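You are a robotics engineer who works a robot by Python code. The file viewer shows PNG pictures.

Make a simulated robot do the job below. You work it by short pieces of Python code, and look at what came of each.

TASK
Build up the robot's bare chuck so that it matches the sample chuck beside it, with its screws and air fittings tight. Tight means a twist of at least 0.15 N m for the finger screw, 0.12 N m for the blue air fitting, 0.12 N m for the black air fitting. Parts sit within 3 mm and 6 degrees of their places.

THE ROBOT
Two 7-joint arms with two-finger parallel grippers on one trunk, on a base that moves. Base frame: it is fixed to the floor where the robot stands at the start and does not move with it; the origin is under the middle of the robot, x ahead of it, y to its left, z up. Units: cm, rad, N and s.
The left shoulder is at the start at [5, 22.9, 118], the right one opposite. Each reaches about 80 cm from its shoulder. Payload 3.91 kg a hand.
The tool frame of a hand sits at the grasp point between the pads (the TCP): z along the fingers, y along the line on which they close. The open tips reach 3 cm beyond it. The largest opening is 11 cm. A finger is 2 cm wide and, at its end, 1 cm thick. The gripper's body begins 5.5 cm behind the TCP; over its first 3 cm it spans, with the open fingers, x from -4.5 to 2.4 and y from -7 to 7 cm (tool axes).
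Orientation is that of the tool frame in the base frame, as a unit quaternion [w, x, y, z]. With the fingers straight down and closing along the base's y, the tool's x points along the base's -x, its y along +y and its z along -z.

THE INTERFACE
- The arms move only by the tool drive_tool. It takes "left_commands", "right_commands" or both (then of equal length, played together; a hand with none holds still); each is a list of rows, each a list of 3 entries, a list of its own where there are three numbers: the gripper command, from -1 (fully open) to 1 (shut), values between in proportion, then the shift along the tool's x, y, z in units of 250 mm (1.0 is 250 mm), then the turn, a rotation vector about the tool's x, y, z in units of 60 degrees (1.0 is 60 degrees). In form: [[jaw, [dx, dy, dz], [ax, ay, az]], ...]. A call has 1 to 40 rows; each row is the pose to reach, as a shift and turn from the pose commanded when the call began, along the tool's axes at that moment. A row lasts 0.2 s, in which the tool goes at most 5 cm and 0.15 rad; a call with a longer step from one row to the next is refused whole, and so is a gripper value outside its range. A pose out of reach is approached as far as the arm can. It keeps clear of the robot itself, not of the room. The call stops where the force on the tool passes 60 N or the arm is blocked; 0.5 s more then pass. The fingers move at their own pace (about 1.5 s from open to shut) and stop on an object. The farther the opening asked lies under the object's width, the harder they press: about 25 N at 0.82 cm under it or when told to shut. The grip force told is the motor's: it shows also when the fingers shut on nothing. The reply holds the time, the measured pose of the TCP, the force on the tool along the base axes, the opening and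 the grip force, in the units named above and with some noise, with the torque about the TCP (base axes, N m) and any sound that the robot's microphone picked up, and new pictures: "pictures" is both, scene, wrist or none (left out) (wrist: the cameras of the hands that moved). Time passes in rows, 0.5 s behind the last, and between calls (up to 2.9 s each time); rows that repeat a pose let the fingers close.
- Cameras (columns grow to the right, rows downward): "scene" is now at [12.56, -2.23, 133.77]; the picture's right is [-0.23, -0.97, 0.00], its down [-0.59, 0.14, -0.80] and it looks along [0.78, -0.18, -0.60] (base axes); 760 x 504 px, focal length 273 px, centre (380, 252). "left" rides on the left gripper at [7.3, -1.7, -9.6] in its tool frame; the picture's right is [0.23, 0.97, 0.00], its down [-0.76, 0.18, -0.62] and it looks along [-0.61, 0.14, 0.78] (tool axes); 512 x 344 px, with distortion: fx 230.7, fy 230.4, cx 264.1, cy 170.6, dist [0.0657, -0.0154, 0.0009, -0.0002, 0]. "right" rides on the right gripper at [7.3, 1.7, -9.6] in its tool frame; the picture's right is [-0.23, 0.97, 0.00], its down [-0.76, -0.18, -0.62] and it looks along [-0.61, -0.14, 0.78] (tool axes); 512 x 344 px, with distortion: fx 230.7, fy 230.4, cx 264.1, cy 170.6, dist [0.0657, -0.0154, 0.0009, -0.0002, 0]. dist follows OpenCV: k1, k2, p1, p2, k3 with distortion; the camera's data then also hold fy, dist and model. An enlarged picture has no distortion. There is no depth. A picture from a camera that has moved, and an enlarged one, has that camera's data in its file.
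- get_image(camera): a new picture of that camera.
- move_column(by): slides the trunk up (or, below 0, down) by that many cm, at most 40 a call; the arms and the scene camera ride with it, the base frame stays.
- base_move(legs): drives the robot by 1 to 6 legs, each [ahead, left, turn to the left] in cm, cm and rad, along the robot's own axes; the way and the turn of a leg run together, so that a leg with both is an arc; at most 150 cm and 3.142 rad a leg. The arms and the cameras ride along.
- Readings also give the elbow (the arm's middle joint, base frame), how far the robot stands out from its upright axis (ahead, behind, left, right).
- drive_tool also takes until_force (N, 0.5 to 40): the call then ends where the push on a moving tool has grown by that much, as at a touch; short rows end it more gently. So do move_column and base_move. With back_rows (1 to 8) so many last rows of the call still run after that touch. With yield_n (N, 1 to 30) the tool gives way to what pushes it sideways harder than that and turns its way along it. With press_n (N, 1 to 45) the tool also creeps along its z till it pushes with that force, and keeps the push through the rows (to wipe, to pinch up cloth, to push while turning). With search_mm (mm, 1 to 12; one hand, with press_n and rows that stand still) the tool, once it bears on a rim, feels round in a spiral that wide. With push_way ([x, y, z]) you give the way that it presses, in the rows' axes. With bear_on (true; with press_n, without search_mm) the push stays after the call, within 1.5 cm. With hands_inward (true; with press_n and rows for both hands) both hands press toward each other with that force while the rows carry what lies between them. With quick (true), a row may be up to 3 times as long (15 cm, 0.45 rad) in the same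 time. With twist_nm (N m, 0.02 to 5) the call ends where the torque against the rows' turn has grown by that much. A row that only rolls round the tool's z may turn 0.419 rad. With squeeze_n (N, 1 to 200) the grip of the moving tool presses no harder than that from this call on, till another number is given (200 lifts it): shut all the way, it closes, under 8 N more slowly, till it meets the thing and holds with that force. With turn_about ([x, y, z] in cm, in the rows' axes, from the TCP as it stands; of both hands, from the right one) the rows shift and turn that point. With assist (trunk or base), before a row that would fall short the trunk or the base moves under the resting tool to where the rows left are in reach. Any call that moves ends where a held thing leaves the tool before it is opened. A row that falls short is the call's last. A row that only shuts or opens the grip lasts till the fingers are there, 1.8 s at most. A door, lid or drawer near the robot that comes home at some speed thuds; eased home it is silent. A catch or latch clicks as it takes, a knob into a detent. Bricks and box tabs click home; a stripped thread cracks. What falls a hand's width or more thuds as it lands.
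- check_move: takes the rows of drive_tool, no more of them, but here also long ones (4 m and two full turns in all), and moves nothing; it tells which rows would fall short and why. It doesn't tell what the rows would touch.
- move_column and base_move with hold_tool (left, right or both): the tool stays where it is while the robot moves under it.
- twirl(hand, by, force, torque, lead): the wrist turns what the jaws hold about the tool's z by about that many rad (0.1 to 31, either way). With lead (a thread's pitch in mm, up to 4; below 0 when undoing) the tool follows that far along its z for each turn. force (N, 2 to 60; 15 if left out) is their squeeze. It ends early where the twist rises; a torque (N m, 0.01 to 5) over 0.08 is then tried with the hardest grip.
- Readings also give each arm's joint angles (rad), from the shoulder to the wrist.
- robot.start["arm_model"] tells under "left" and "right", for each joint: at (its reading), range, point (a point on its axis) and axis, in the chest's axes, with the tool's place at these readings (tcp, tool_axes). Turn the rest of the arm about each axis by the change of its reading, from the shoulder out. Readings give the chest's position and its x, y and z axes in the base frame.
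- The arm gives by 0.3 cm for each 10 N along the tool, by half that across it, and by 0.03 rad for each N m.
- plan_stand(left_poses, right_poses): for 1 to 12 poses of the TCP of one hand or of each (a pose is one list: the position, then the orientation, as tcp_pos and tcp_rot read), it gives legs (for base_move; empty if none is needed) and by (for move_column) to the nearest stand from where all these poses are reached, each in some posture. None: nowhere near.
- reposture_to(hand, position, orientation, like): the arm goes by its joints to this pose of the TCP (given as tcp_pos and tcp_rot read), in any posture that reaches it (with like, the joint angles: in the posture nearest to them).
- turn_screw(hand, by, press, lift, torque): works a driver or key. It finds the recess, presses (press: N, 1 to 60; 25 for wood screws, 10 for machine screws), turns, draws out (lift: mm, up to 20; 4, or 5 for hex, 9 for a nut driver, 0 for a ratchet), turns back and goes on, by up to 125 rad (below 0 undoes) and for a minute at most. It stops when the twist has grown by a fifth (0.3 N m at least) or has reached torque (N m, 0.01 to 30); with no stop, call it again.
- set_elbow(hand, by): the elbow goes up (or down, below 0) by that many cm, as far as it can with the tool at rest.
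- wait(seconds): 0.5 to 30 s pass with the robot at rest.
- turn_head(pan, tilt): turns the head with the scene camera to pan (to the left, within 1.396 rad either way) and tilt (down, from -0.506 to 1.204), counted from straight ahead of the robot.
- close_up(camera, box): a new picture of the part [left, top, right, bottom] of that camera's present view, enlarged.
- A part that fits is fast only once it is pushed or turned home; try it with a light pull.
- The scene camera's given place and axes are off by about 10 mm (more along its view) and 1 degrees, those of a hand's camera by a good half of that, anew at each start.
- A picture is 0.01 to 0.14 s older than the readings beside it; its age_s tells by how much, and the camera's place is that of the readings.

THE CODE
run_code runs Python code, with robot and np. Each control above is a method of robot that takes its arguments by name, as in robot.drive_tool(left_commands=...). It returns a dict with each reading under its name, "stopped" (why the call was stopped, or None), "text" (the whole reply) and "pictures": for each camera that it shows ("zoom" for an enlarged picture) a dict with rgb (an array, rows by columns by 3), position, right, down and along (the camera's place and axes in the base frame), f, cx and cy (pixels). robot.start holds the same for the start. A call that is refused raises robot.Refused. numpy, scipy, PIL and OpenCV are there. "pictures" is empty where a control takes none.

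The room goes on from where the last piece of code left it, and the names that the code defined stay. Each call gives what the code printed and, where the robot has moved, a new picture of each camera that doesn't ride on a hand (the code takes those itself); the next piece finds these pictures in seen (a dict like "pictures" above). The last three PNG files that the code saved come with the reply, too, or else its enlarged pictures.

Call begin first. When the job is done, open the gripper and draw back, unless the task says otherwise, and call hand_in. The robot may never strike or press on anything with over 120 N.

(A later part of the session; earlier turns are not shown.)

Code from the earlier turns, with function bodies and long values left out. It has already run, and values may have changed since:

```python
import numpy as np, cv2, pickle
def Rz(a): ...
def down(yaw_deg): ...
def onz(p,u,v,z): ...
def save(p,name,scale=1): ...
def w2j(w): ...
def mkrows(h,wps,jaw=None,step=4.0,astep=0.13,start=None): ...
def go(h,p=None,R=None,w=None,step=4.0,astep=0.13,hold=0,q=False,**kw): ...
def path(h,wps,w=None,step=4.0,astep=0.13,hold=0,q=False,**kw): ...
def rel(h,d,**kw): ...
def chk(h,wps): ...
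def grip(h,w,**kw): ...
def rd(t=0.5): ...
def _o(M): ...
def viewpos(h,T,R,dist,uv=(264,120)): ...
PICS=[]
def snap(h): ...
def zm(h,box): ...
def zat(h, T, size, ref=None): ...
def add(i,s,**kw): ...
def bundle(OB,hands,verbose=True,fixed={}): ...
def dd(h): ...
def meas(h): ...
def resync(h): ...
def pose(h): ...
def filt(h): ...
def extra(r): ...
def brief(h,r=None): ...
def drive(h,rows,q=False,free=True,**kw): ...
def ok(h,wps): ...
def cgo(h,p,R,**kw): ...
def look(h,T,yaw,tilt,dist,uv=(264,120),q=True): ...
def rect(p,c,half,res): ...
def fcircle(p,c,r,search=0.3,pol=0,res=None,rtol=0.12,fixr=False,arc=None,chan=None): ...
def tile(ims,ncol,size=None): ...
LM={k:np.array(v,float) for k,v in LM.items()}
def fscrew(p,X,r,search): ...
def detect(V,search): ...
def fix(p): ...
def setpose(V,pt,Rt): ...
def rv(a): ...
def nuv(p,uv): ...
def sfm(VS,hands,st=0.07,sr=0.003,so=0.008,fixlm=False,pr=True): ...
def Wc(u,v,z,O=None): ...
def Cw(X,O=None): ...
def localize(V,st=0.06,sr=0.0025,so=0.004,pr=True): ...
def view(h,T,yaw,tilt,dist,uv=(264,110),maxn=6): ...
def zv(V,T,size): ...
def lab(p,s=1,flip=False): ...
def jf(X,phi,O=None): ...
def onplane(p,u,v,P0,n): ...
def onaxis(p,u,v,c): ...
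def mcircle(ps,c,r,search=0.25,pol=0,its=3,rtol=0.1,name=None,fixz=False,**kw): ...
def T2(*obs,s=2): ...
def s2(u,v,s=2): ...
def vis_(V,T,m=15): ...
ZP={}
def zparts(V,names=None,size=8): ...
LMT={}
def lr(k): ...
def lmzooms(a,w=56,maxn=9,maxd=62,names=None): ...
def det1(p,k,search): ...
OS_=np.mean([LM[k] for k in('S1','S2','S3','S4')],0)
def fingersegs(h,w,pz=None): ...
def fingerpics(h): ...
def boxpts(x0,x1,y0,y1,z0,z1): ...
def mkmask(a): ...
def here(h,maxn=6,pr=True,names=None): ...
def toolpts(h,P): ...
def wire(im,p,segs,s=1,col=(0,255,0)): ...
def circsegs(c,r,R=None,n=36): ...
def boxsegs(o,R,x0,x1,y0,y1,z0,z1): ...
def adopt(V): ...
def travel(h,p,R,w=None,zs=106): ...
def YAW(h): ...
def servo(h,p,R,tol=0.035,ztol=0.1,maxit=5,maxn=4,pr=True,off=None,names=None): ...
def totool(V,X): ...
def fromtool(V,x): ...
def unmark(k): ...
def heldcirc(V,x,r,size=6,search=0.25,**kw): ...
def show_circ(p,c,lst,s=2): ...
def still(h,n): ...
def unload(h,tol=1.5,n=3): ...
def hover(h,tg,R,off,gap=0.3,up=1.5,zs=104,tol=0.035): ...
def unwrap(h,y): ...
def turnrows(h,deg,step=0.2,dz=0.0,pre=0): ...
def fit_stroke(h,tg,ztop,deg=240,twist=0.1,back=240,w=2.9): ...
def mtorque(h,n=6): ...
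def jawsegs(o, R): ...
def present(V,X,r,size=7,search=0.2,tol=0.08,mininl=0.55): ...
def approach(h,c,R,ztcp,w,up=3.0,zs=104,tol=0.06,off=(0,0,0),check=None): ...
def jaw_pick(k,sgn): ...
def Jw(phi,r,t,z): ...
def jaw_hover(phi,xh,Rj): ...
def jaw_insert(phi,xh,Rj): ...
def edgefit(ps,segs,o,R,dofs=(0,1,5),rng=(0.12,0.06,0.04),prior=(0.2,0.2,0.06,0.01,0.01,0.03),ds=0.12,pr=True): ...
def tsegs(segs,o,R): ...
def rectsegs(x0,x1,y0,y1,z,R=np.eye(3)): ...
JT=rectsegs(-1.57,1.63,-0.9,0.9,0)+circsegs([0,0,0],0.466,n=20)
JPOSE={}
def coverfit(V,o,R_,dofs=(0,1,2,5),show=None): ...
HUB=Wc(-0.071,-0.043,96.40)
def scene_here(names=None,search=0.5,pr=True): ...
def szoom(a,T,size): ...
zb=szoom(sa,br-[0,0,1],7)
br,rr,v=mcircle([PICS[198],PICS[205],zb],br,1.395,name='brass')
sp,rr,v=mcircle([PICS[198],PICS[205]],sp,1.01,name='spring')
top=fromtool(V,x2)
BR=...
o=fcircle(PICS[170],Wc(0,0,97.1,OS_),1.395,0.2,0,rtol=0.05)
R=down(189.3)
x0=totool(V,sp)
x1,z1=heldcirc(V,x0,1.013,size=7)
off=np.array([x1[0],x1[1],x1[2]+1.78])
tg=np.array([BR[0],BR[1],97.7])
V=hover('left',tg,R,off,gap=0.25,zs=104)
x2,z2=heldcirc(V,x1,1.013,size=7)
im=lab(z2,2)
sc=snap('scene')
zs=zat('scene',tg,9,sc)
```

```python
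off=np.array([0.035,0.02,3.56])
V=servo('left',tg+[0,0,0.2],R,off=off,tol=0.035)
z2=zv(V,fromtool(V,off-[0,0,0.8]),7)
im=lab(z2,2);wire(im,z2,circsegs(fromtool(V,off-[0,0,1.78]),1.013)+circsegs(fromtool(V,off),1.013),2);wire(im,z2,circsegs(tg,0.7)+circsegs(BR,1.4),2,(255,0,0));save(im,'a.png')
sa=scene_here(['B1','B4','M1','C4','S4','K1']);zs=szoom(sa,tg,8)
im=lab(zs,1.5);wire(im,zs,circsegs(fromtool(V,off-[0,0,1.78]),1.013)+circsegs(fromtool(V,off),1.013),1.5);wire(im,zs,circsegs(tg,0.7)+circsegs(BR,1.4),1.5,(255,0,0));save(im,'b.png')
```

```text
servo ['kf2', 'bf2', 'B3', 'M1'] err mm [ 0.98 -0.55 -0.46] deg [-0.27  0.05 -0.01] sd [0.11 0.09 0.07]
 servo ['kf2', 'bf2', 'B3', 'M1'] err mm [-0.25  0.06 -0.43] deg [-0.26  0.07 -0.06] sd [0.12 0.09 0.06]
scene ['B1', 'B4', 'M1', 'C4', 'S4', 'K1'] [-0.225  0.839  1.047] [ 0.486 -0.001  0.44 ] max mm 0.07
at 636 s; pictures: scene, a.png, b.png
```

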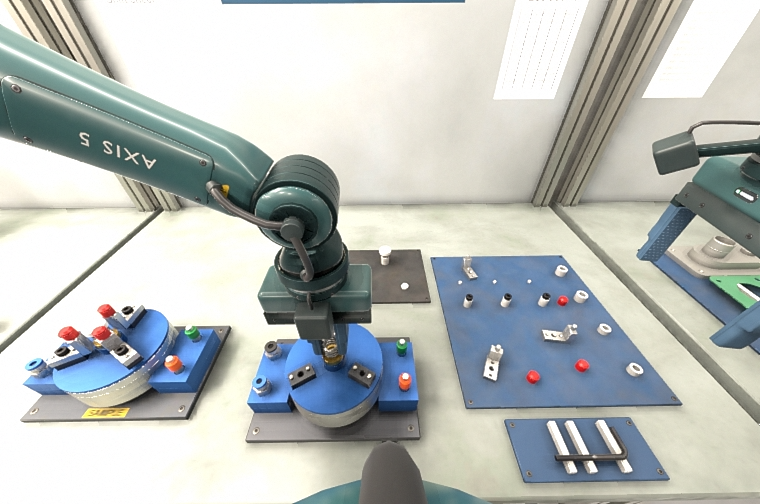

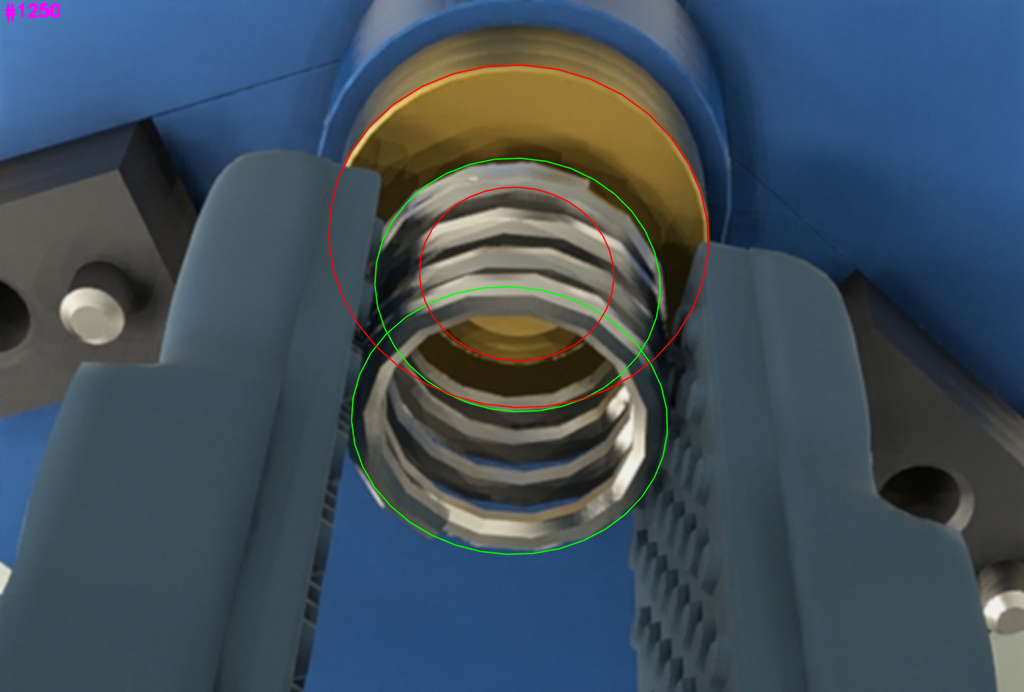

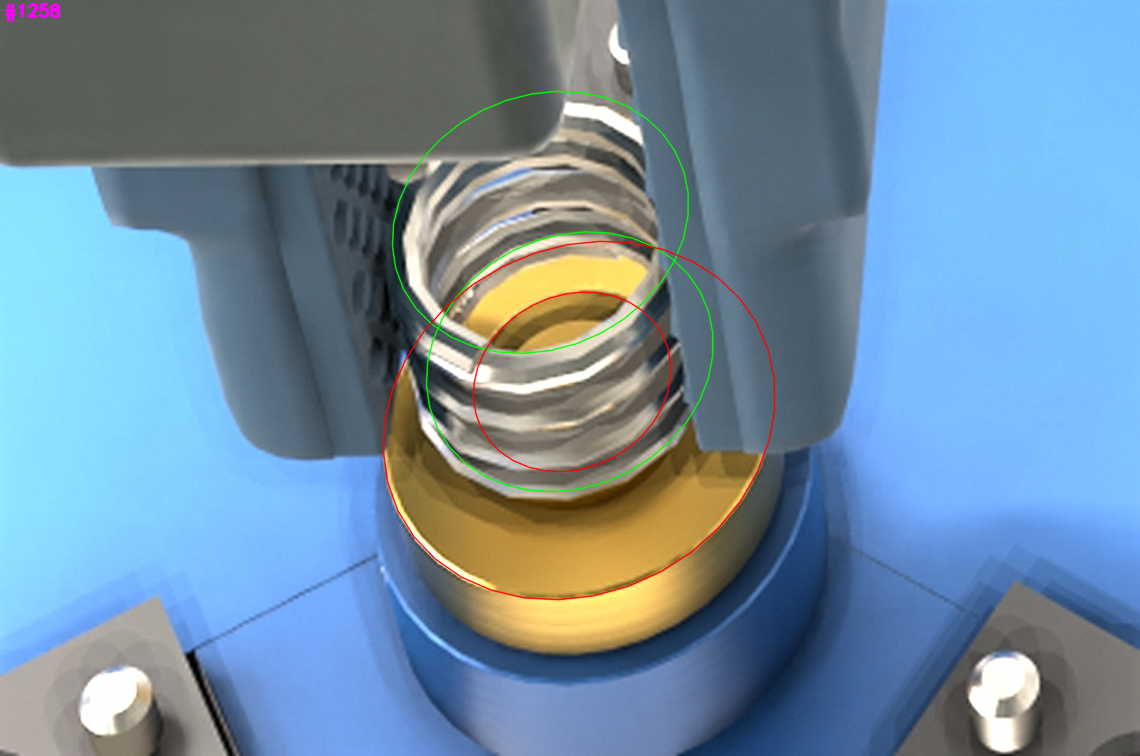

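```python
r=rel('left',[0,0,-0.95],step=0.08,free=False,until_force=3)
V=here('left',maxn=4);bot=fromtool(V,off);print('spring bottom',Cw(bot))
if bot[2]<97.4:
    grip('left',3.0,q=True)
    rel('left',[0,0,2.0],step=0.5,q=True,free=False,until_force=6,hold=1)
    V=here('left',maxn=5);adopt(V)
sa=scene_here(['B1','B4','M1','C4','S4','K1'])
z=zv(V,tg+[0,0,0.5],8);zs=szoom(sa,tg+[0,0,0.5],9)
save(tile([show_circ(z,BR,[(1.013,99.02),(1.013,97.24)],1.5),show_circ(zs,BR,[(1.013,99.02),(1.013,97.24)],1)],2),'a.png')
```

```text
left p=[ 52.2   -1.27 100.93] cmd=[ 52.2   -1.27 100.93] yaw=-170.7 tilt=[ 0.4 -0.1] F=[0.1, -0.6, 0.9] T=[-0.01, 0.04, 0.02] w=2.0 g=12.5 stop=stopped in row 12 (left hand): the force on the tool changed by as much as was asked; the commanded pose now lies on the row's line, as far along as the tool got | stopped in row 12 (left hand): the force on the tool changed by as much as was asked; the commanded pose now lies on the row's line, as far along as the tool got
loc left ['kf2', 'bf2', 'B3', 'M1'] true-cmd mm [-0.29 -0.31 -0.59] deg [-0.09  0.05  0.07] sd [0.11 0.09 0.06] max 0.03
spring bottom [-0.005 -0.035 97.311]
loc left ['kf2', 'bf2', 'B3', 'B1', 'B4'] true-cmd mm [ 0.18  0.16 -0.99] deg [-0.61 -0.11  0.07] sd [0.07 0.09 0.04] max 0.07
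scene ['B1', 'B4', 'M1', 'C4', 'S4', 'K1'] [-0.224  0.838  1.052] [ 0.486 -0.001  0.439] max mm 0.07
at 641 s; pictures: scene, a.png
```

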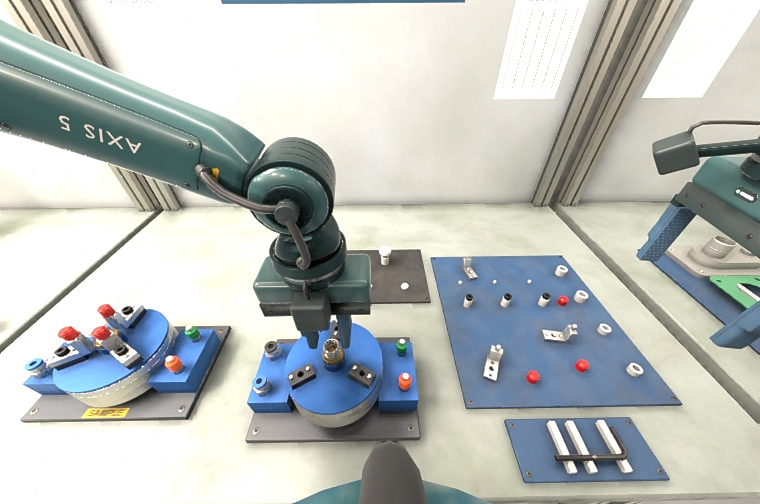

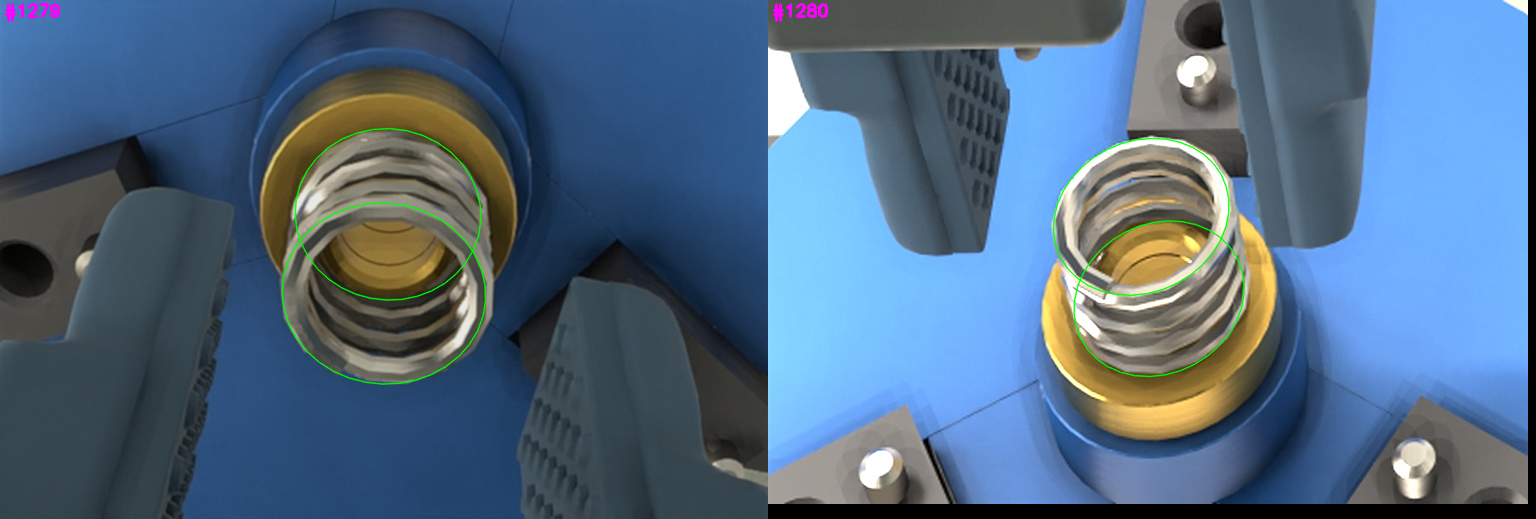

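```python
rel('left',[0,0,4],q=True)
pb=onz(PICS[1066],407,312,88.5);print(pb,onaxis(PICS[1066],409,104,pb))
zt=onaxis(PICS[1066],409,104,pb)[0]
pt_=np.array([pb[0],pb[1],zt])
travel('left',[74,2,105],down(189.3),w=9,zs=105)
V=view('left',pt_,150,5,20,uv=(264,110));adopt(V)
z=zv(V,pt_-[0,0,1.5],9)
pin,rr,v=mcircle([z,PICS[1066]],pt_,1.3,name='pin',search=0.3,rtol=0.06)
save(tile([show_circ(z,pin,[(1.3,pin[2]),(1.3,pin[2]-0.8),(1.15,pin[2]+0.12),(0.85,88.48),(0.85,90.7),(0.5,90.7)],1.5),show_circ(PICS[1066],pin,[(1.3,pin[2]),(1.3,pin[2]-0.8),(0.85,88.48),(0.85,90.7),(0.5,90.7)],1)],2),'a.png')
save(tile(v,2),'b.png')
```

```text
[81.17  -4.648 88.5  ] (np.float64(92.45432079113658), np.float64(0.003481724358928798))
loc left ['M2', 'C4', 't1', 'C2', 'K2'] true-cmd mm [-0.3 -0.1 -2.1] deg [0.03 0.27 0.05] sd [0.04 0.09 0.06] max 0.13
pin [81.131 -4.648 92.427] r [np.float64(1.3), np.float64(1.32)] inl [np.float64(0.94), np.float64(0.83)] e [0.004 0.004]
at 645 s; pictures: scene, a.png, b.png
```

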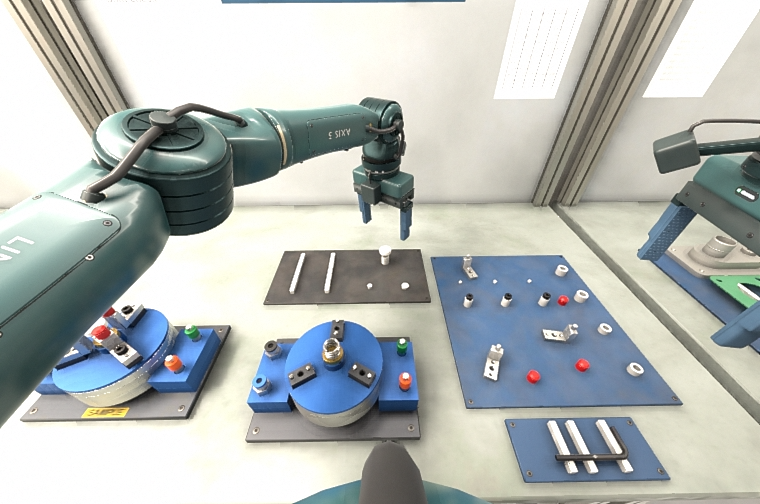

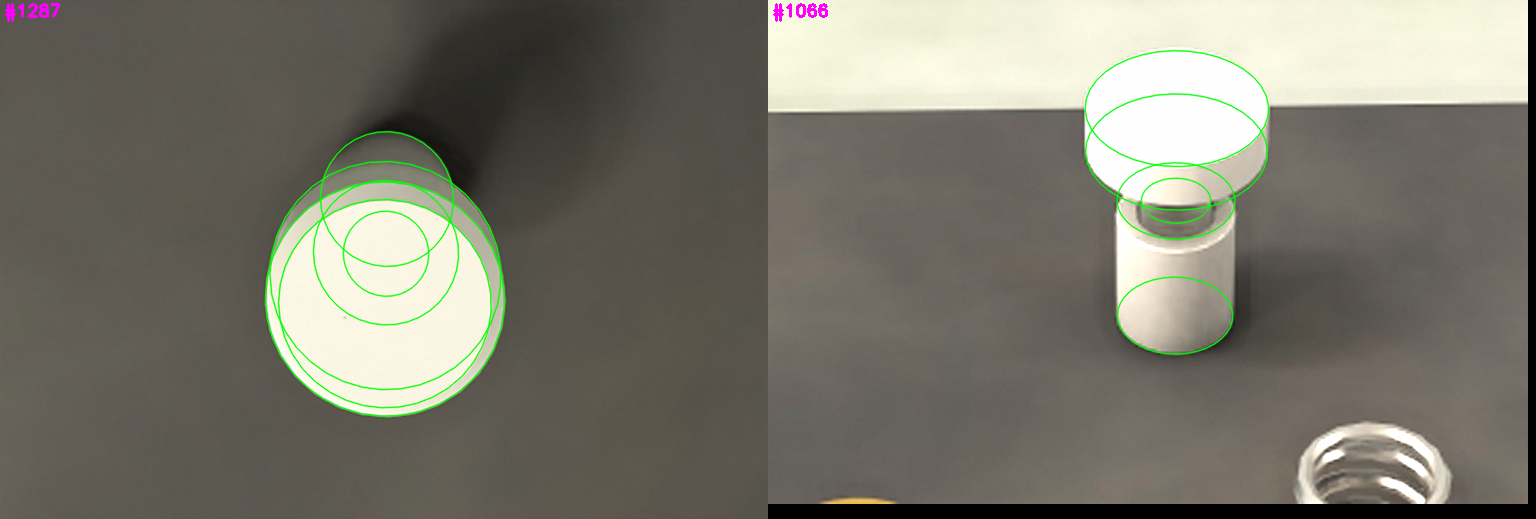

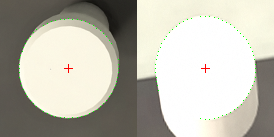

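```python
LM['pn']=pin.copy();LMT['pn']=(1.3,0)
R=down(189.3)
V=approach('left',pin,R,94.5,4.2,up=2.0,zs=100,check=(pin,1.3,8))
unmark('pn');x0=totool(V,pin);print(x0)
grip('left',0,squeeze_n=200)
V=here('left',maxn=4);
x1,z1=heldcirc(V,x0,1.3,size=7)
rel('left',[0,0,3.5],step=0.5,free=False,until_force=10)
off=np.array([x1[0],0.02,x1[2]+3.93])
tg=np.array([BR[0],BR[1],99.02])
V=hover('left',tg,R,off,gap=0.3,zs=107)
x2,z2=heldcirc(V,x1,1.3,size=7)
def pinsegs(V): return circsegs(fromtool(V,x2),1.3)+circsegs(fromtool(V,off),0.5)
im=lab(z2,2);wire(im,z2,pinsegs(V),2);wire(im,z2,circsegs(tg,1.01)+circsegs(BR,1.4),2,(255,0,0));save(im,'a.png')
sa=scene_here(['B1','B4','M1','C4','S4','K1']);zs=szoom(sa,tg+[0,0,1],9)
im=lab(zs,1.5);wire(im,zs,pinsegs(V),1.5);wire(im,zs,circsegs(tg,1.01)+circsegs(BR,1.4),1.5,(255,0,0));save(im,'b.png')
```

```text
servo ['pn', 'C3', 'M2'] err mm [ 0.37 -2.06 -0.5 ] deg [-0.07 -0.11 -0.11] sd [0.19 0.06 0.24]
 servo ['pn', 'C3', 'M2'] err mm [ 0.1   0.33 -0.99] deg [-0.05 -0.13 -0.1 ] sd [0.19 0.06 0.23]
 present? [ 0.001 -0.001  0.   ] r 1.304 inl 0.94
 servo ['pn', 'C3', 'M2'] err mm [ 0.09  0.94 -0.01] deg [-0.03 -0.11  0.29] sd [0.16 0.05 0.21]
 servo ['pn', 'C3', 'M2'] err mm [0.02 0.69 0.42] deg [-0.05 -0.15  0.35] sd [0.16 0.05 0.21]
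 servo ['pn', 'C3', 'M2'] err mm [-0.47  0.18 -0.04] deg [-0.06 -0.16 -0.11] sd [0.16 0.05 0.21]
 present? [-0.002  0.     0.   ] r 1.306 inl 0.83
[-0.038 -0.022  2.077]
left p=[81.23 -4.67 94.54] cmd=[81.18 -4.67 94.5 ] yaw=-170.6 tilt=[ 0.1 -0.3] F=[0.5, -0.2, 0.6] T=[0.03, -0.04, -0.02] w=2.47 g=24.8 stop=None
loc left ['C3', 'M2'] true-cmd mm [ 0.41 -0.25  0.35] deg [-0.02 -0.03 -0.09] sd [0.17 0.18 0.39] max 0.01
 held [-0.014  0.014  2.077] r 1.306 inl 0.75
left p=[81.17 -4.59 98.04] cmd=[81.18 -4.67 98.  ] yaw=-170.6 tilt=[ 0.  -0.2] F=[-0.1, -0.5, 0.9] T=[-0.02, 0.01, 0.0] w=2.47 g=25.4 stop=None
left p=[ 81.08  -4.54 106.01] cmd=[ 81.08  -4.54 106.01] yaw=-170.6 tilt=[-0.1 -0.2] F=[0.8, -0.7, -0.4] T=[0.01, -0.01, 0.01] w=2.47 g=24.6 stop=None | left hand out of reach, approached as far as the arm can: row 3 (row 3: the arm is stretched; short by 1.0 cm and 0.0 rad)
 servo ['kf2', 'bf2', 'B3', 'B1'] err mm [0.71 0.52 1.12] deg [ 0.    0.15 -0.11] sd [0.09 0.12 0.05]
 servo ['kf2', 'bf2', 'B3', 'B1'] err mm [0.67 1.64 0.17] deg [ 0.01  0.17 -0.08] sd [0.08 0.12 0.05]
 servo ['kf2', 'bf2', 'B3', 'B1'] err mm [ 0.19 -0.07  0.25] deg [ 0.05 -0.08  0.12] sd [0.08 0.12 0.05]
 held [-0.006  0.01   2.077] r 1.302 inl 0.81
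scene ['B1', 'B4', 'M1', 'C4', 'S4', 'K1'] [-0.227  0.838  1.053] [ 0.489 -0.001  0.442] max mm 0.06
at 661 s; pictures: scene, a.png, b.png
```

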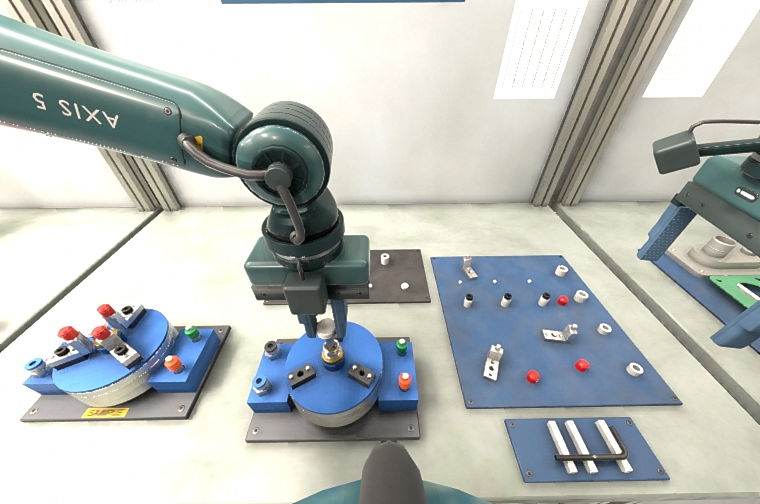

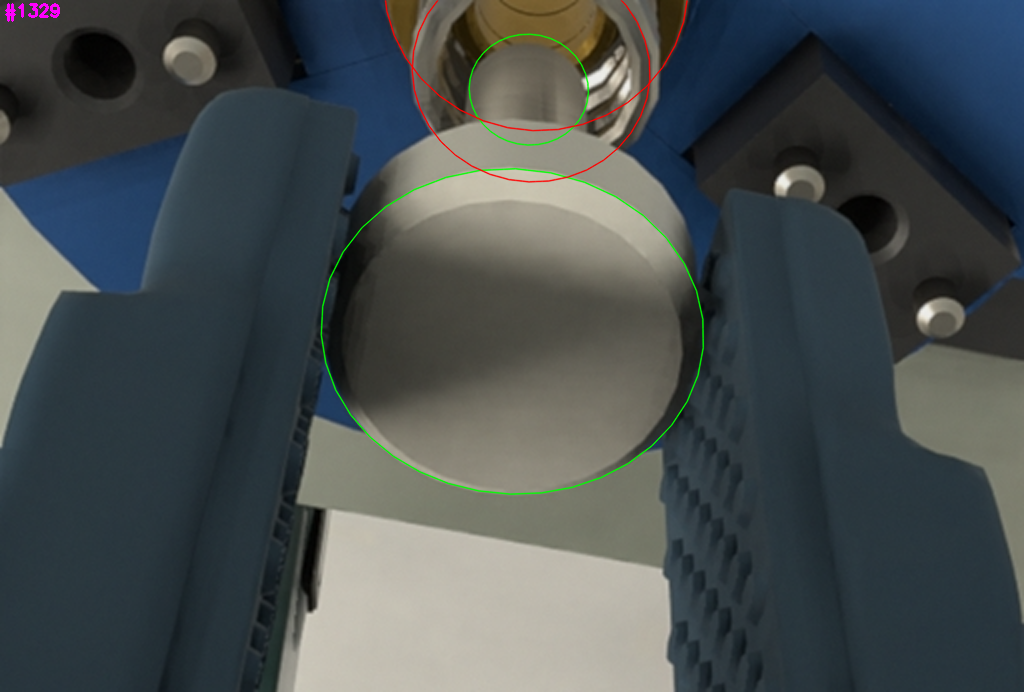

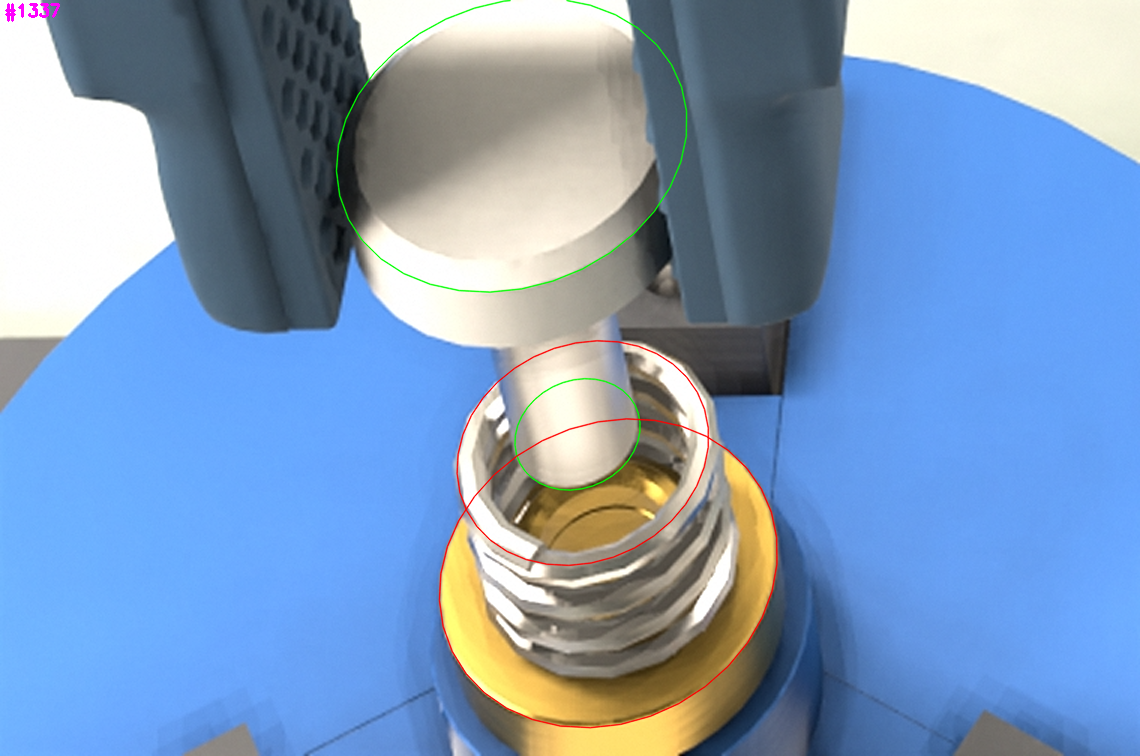

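```python
tg2=np.array([BR[0],BR[1],97.7])
r=go('left',tg2+[0,0,0.25]-R@off,R,step=0.2,free=False,hold=1,until_force=3)
if not r['stopped']:
    V=servo('left',tg2+[0,0,0.25],R,off=off,tol=0.035)
    r=rel('left',[0,0,-2.35],step=0.1,free=False,until_force=4)
V=here('left',maxn=4);top=fromtool(V,x2)+[0,0,0.13];print('pin top',Cw(top))
sa=scene_here(['B1','B4','M1','C4','S4','K1']);zs=szoom(sa,tg,9);save(zs,'b.png')
```

```text
left p=[ 52.15  -1.28 104.01] cmd=[ 52.17  -1.25 103.96] yaw=-170.8 tilt=[-0.   0.2] F=[-0.4, -1.0, 0.1] T=[-0.03, 0.0, 0.01] w=2.47 g=25.0 stop=None
 servo ['kf2', 'bf2', 'B3', 'B1'] err mm [-0.35  0.66 -0.27] deg [ 0.03 -0.04  0.17] sd [0.08 0.11 0.05]
 servo ['kf2', 'bf2', 'B3', 'B1'] err mm [-0.02 -0.39 -0.12] deg [ 0.06 -0.08  0.15] sd [0.08 0.11 0.05]
 servo ['kf2', 'bf2', 'B3', 'B1'] err mm [ 1.05 -0.32  0.  ] deg [ 0.05 -0.08  0.16] sd [0.08 0.11 0.05]
 servo ['kf2', 'bf2', 'B3', 'B1'] err mm [-0.27  0.54  0.02] deg [ 0.04 -0.08  0.14] sd [0.08 0.11 0.05]
 servo ['kf2', 'bf2', 'B3', 'B1'] err mm [-0.11  0.53  0.08] deg [ 0.06 -0.08  0.14] sd [0.07 0.11 0.05]
 servo ['kf2', 'bf2', 'B3', 'B1'] err mm [ 0.07 -0.37  0.18] deg [ 0.03 -0.06 -0.37] sd [0.07 0.11 0.05]
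left p=[ 52.23  -1.28 101.92] cmd=[ 52.23  -1.28 101.92] yaw=-170.4 tilt=[-0.   0.2] F=[0.1, 0.2, -0.2] T=[0.02, -0.01, 0.0] w=2.47 g=25.2 stop=stopped in row 22 (left hand): the force on the tool changed by as much as was asked; the commanded pose now lies on the row's line, as far along as the tool got | stopped in row 22 (left hand): the force on the tool changed by as much as was asked; the commanded pose now lies on the row's line, as far along as the tool got
loc left ['kf2', 'bf2', 'B3', 'M1'] true-cmd mm [-0.17  0.83  0.1 ] deg [-0.05 -0.05  0.02] sd [0.12 0.09 0.07] max 0.04
pin top [ 0.     0.053 99.983]
scene ['B1', 'B4', 'M1', 'C4', 'S4', 'K1'] [-0.225  0.832  1.059] [0.479 0.002 0.439] max mm 0.08
at 670 s; pictures: scene, b.png
```

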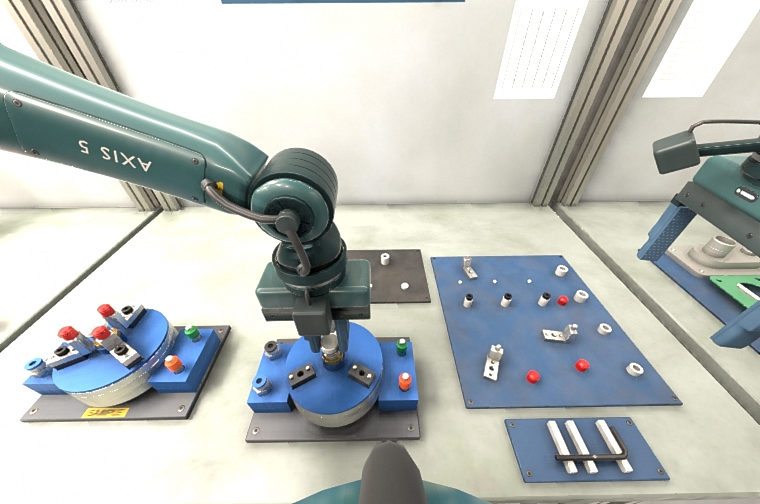

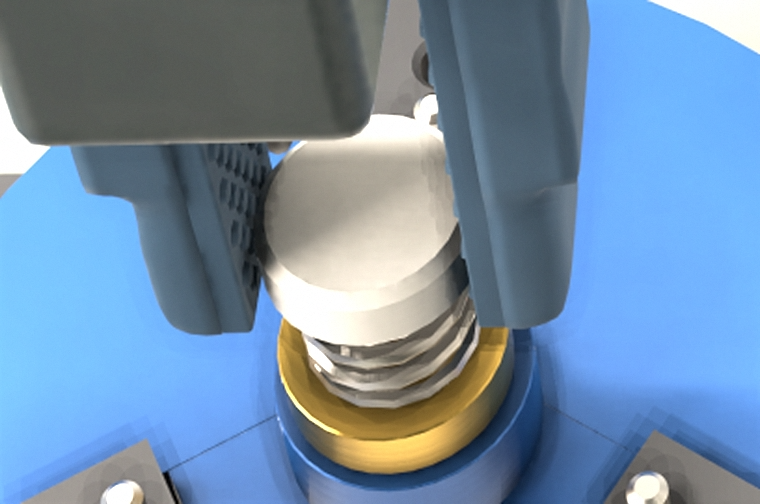

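```python
r=drive('left',still('left',8),press_n=12)
V=here('left',maxn=4);print('pin rim',Cw(fromtool(V,x2)))
unload('left')
grip('left',3.6,q=True)
rel('left',[0,0,2.0],step=0.5,q=True,free=False,until_force=6,hold=1)
V=here('left',maxn=5);adopt(V)
sa=scene_here(['B1','B4','M1','C4','S4','K1'])
top=np.array([BR[0],BR[1],99.82]);z=zv(V,top,8);zs=szoom(sa,top,9)
PN,rr,v=mcircle([z,zs],top,1.3,name='pin',rtol=0.05,search=0.15);print(Cw(PN))
c,rr,v2=mcircle([PICS[164],PICS[170]],Wc(0,0,99.8,OS_),1.3,name='sample pin',rtol=0.05,search=0.15);print(Cw(c,OS_))
save(tile([z,zs],2),'a.png');save(tile(v+v2,4,250),'b.png')
rel('left',[0,0,4],q=True)
travel('left',[56,36,118],down(120),w=11,zs=110)
```

```text
left p=[ 52.21  -1.29 101.91] cmd=[ 52.21  -1.29 101.91] yaw=-170.2 tilt=[ 0.1 -0.3] F=[-0.6, -0.1, 12.0] T=[-0.01, 0.04, 0.0] w=2.47 g=25.0 stop=None
loc left ['kf2', 'bf2', 'B3', 'B1'] true-cmd mm [-0.32  0.75 -0.02] deg [ 0.07 -0.15 -0.09] sd [0.07 0.1  0.04] max 0.03
pin rim [-0.011  0.047 99.831]
 unloaded [ 0.53 -0.24  0.2 ]
loc left ['kf2', 'bf2', 'B3', 'B1', 'B4'] true-cmd mm [0.28 1.05 0.06] deg [ 0.12 -0.16  0.02] sd [0.07 0.09 0.05] max 0.05
scene ['B1', 'B4', 'M1', 'C4', 'S4', 'K1'] [-0.219  0.833  1.058] [ 0.481 -0.006  0.446] max mm 0.07
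pin [52.105 -1.234 99.83 ] r [np.float64(1.298), np.float64(1.295)] inl [np.float64(0.92), np.float64(0.89)] e [0. 0.]
[-0.099  0.047 99.83 ]
sample pin [49.865 31.768 99.85 ] r [np.float64(1.308), np.float64(1.304)] inl [np.float64(0.96), np.float64(1.0)] e [0.011 0.011]
[ 0.015 -0.008 99.85 ]
at 679 s; pictures: scene, a.png, b.png
```

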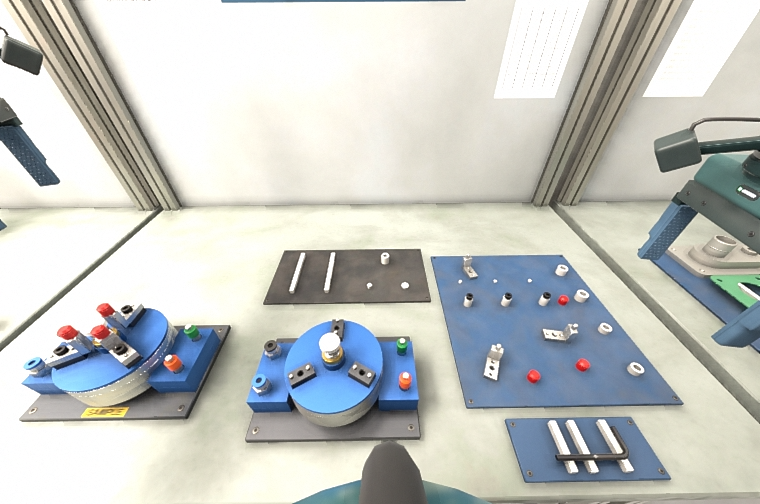

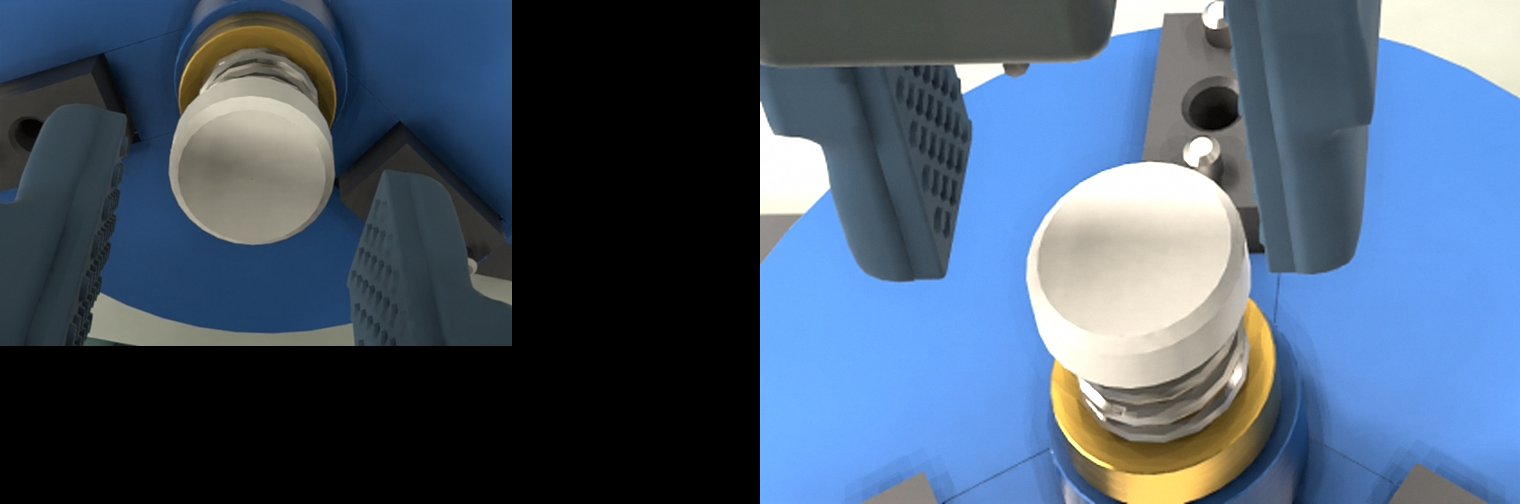

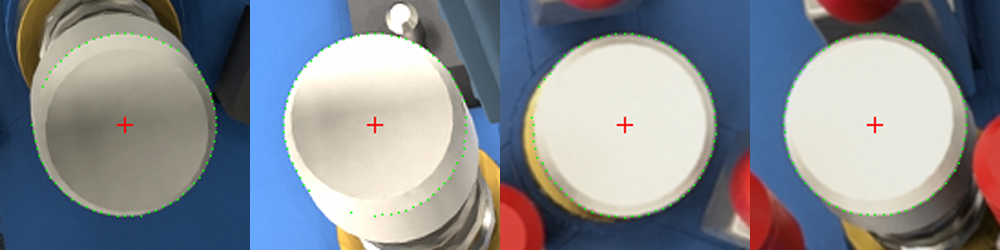

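```python
def jaw_survey(phis=(0,120,240),views=((-90,15),(-170,10)),show='a.png',dist=24):
    VJ=[]
    for yw,tl in views:
        V=view('right',Wc(0,0,97),yw,tl,dist,uv=(264,110));adopt(V)
        VJ.append({phi:zv(V,Jw(phi,4.67,0,96.07),7) for phi in phis})
    ims=[]
    for phi in phis:
        ps=[vj[phi] for vj in VJ]
        o,R_=edgefit(ps,JT,*JPOSE[phi],dofs=(0,1,5),rng=(0.15,0.06,0.04));JPOSE[phi]=(o,R_)
        print(phi,jf(o,phi),(np.degrees(np.arctan2(R_[1,0],R_[0,0]))-9.3-phi)%360-180)
        ims+=[wire(lab(p),p,tsegs(JT,o,R_)) for p in ps]
    save(tile(ims,len(views)),show)
travel('right',[54,-8,110],down(-90),zs=108)
jaw_survey()
FT=rectsegs(-1.65,1.66,-0.9,0.9,0)
FT=[FT[0],FT[2],FT[3]]+circsegs([0,0,0],0.43,n=20)+circsegs([-1.13,0,0],0.28,n=14)+circsegs([1.13,0,0],0.28,n=14)
def fingsegs(o,R_): return boxsegs(o,R_,-1.65,1.66,-0.9,0.9,-0.9,0)+boxsegs(o,R_,1.66,2.68,-0.9,0.9,-0.9,2.3)+circsegs(np.array(o)+R_@[2.17,0,3.2],0.35,R_,16)+tsegs(FT[3:],o,R_)
h1=onz(PICS[213],229,198,89.38);h0=onz(PICS[213],205,259,89.38);d=h1-h0
FP={'F1':(h1,Rz(np.arctan2(d[1],d[0]))),'F2':(np.array([65.36,-36.71,89.38]),Rz(np.radians(-90.1))),'F3':(np.array([79.633,-23.839,89.38]),Rz(np.radians(22.6)))}
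ims=[]
for k in FP:
    FP[k]=edgefit(ZP[k],FT,*FP[k],dofs=(0,1,5));print(k,FP[k][0],np.degrees(np.arctan2(FP[k][1][1,0],FP[k][1][0,0])))
    ims+=[wire(lab(p,1.5),p,fingsegs(*FP[k]),1.5) for p in ZP[k][:2]]
save(tile(ims,2),'b.png')
```

```text
loc right ['bf2', 'B1', 'B3', 'B4'] true-cmd mm [-2.65  0.94 -0.1 ] deg [-0.17  0.06  0.22] sd [0.13 0.15 0.07] max 0.03
loc right ['kf2', 'bf2', 'B3', 'B2', 'B1', 'M1'] true-cmd mm [ 0.75 -0.68 -0.9 ] deg [ 0.21 -0.06 -0.2 ] sd [0.11 0.11 0.05] max 0.09
 fit d mm [-0.46 -0.51  0.  ] deg [ 0.    0.   -0.27] n 204 inl 0.95
0 [ 4.619  0.016 96.005] -0.1841146642219087
 fit d mm [ 0.06 -0.04  0.  ] deg [0.  0.  0.3] n 204 inl 0.88
120 [ 4.695  0.004 95.997] 0.26321714074242664
 fit d mm [-0.24 -0.74  0.  ] deg [ 0.    0.   -0.92] n 202 inl 0.87
240 [ 4.683 -0.009 96.011] -0.8184579111988057
 fit d mm [-0.1 -0.   0. ] deg [ 0.   0.  -0.2] n 108 inl 0.85
F1 [ 57.499 -24.919  89.38 ] -17.227741462926236
 fit d mm [-0.06  0.07  0.  ] deg [ 0.    0.   -0.21] n 234 inl 0.88
F2 [ 65.354 -36.703  89.38 ] -90.30605219426654
 fit d mm [-0.07 -0.14  0.  ] deg [0.   0.   0.13] n 233 inl 0.88
F3 [ 79.626 -23.853  89.38 ] 22.73088717993965
at 685 s; pictures: scene, a.png, b.png
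```

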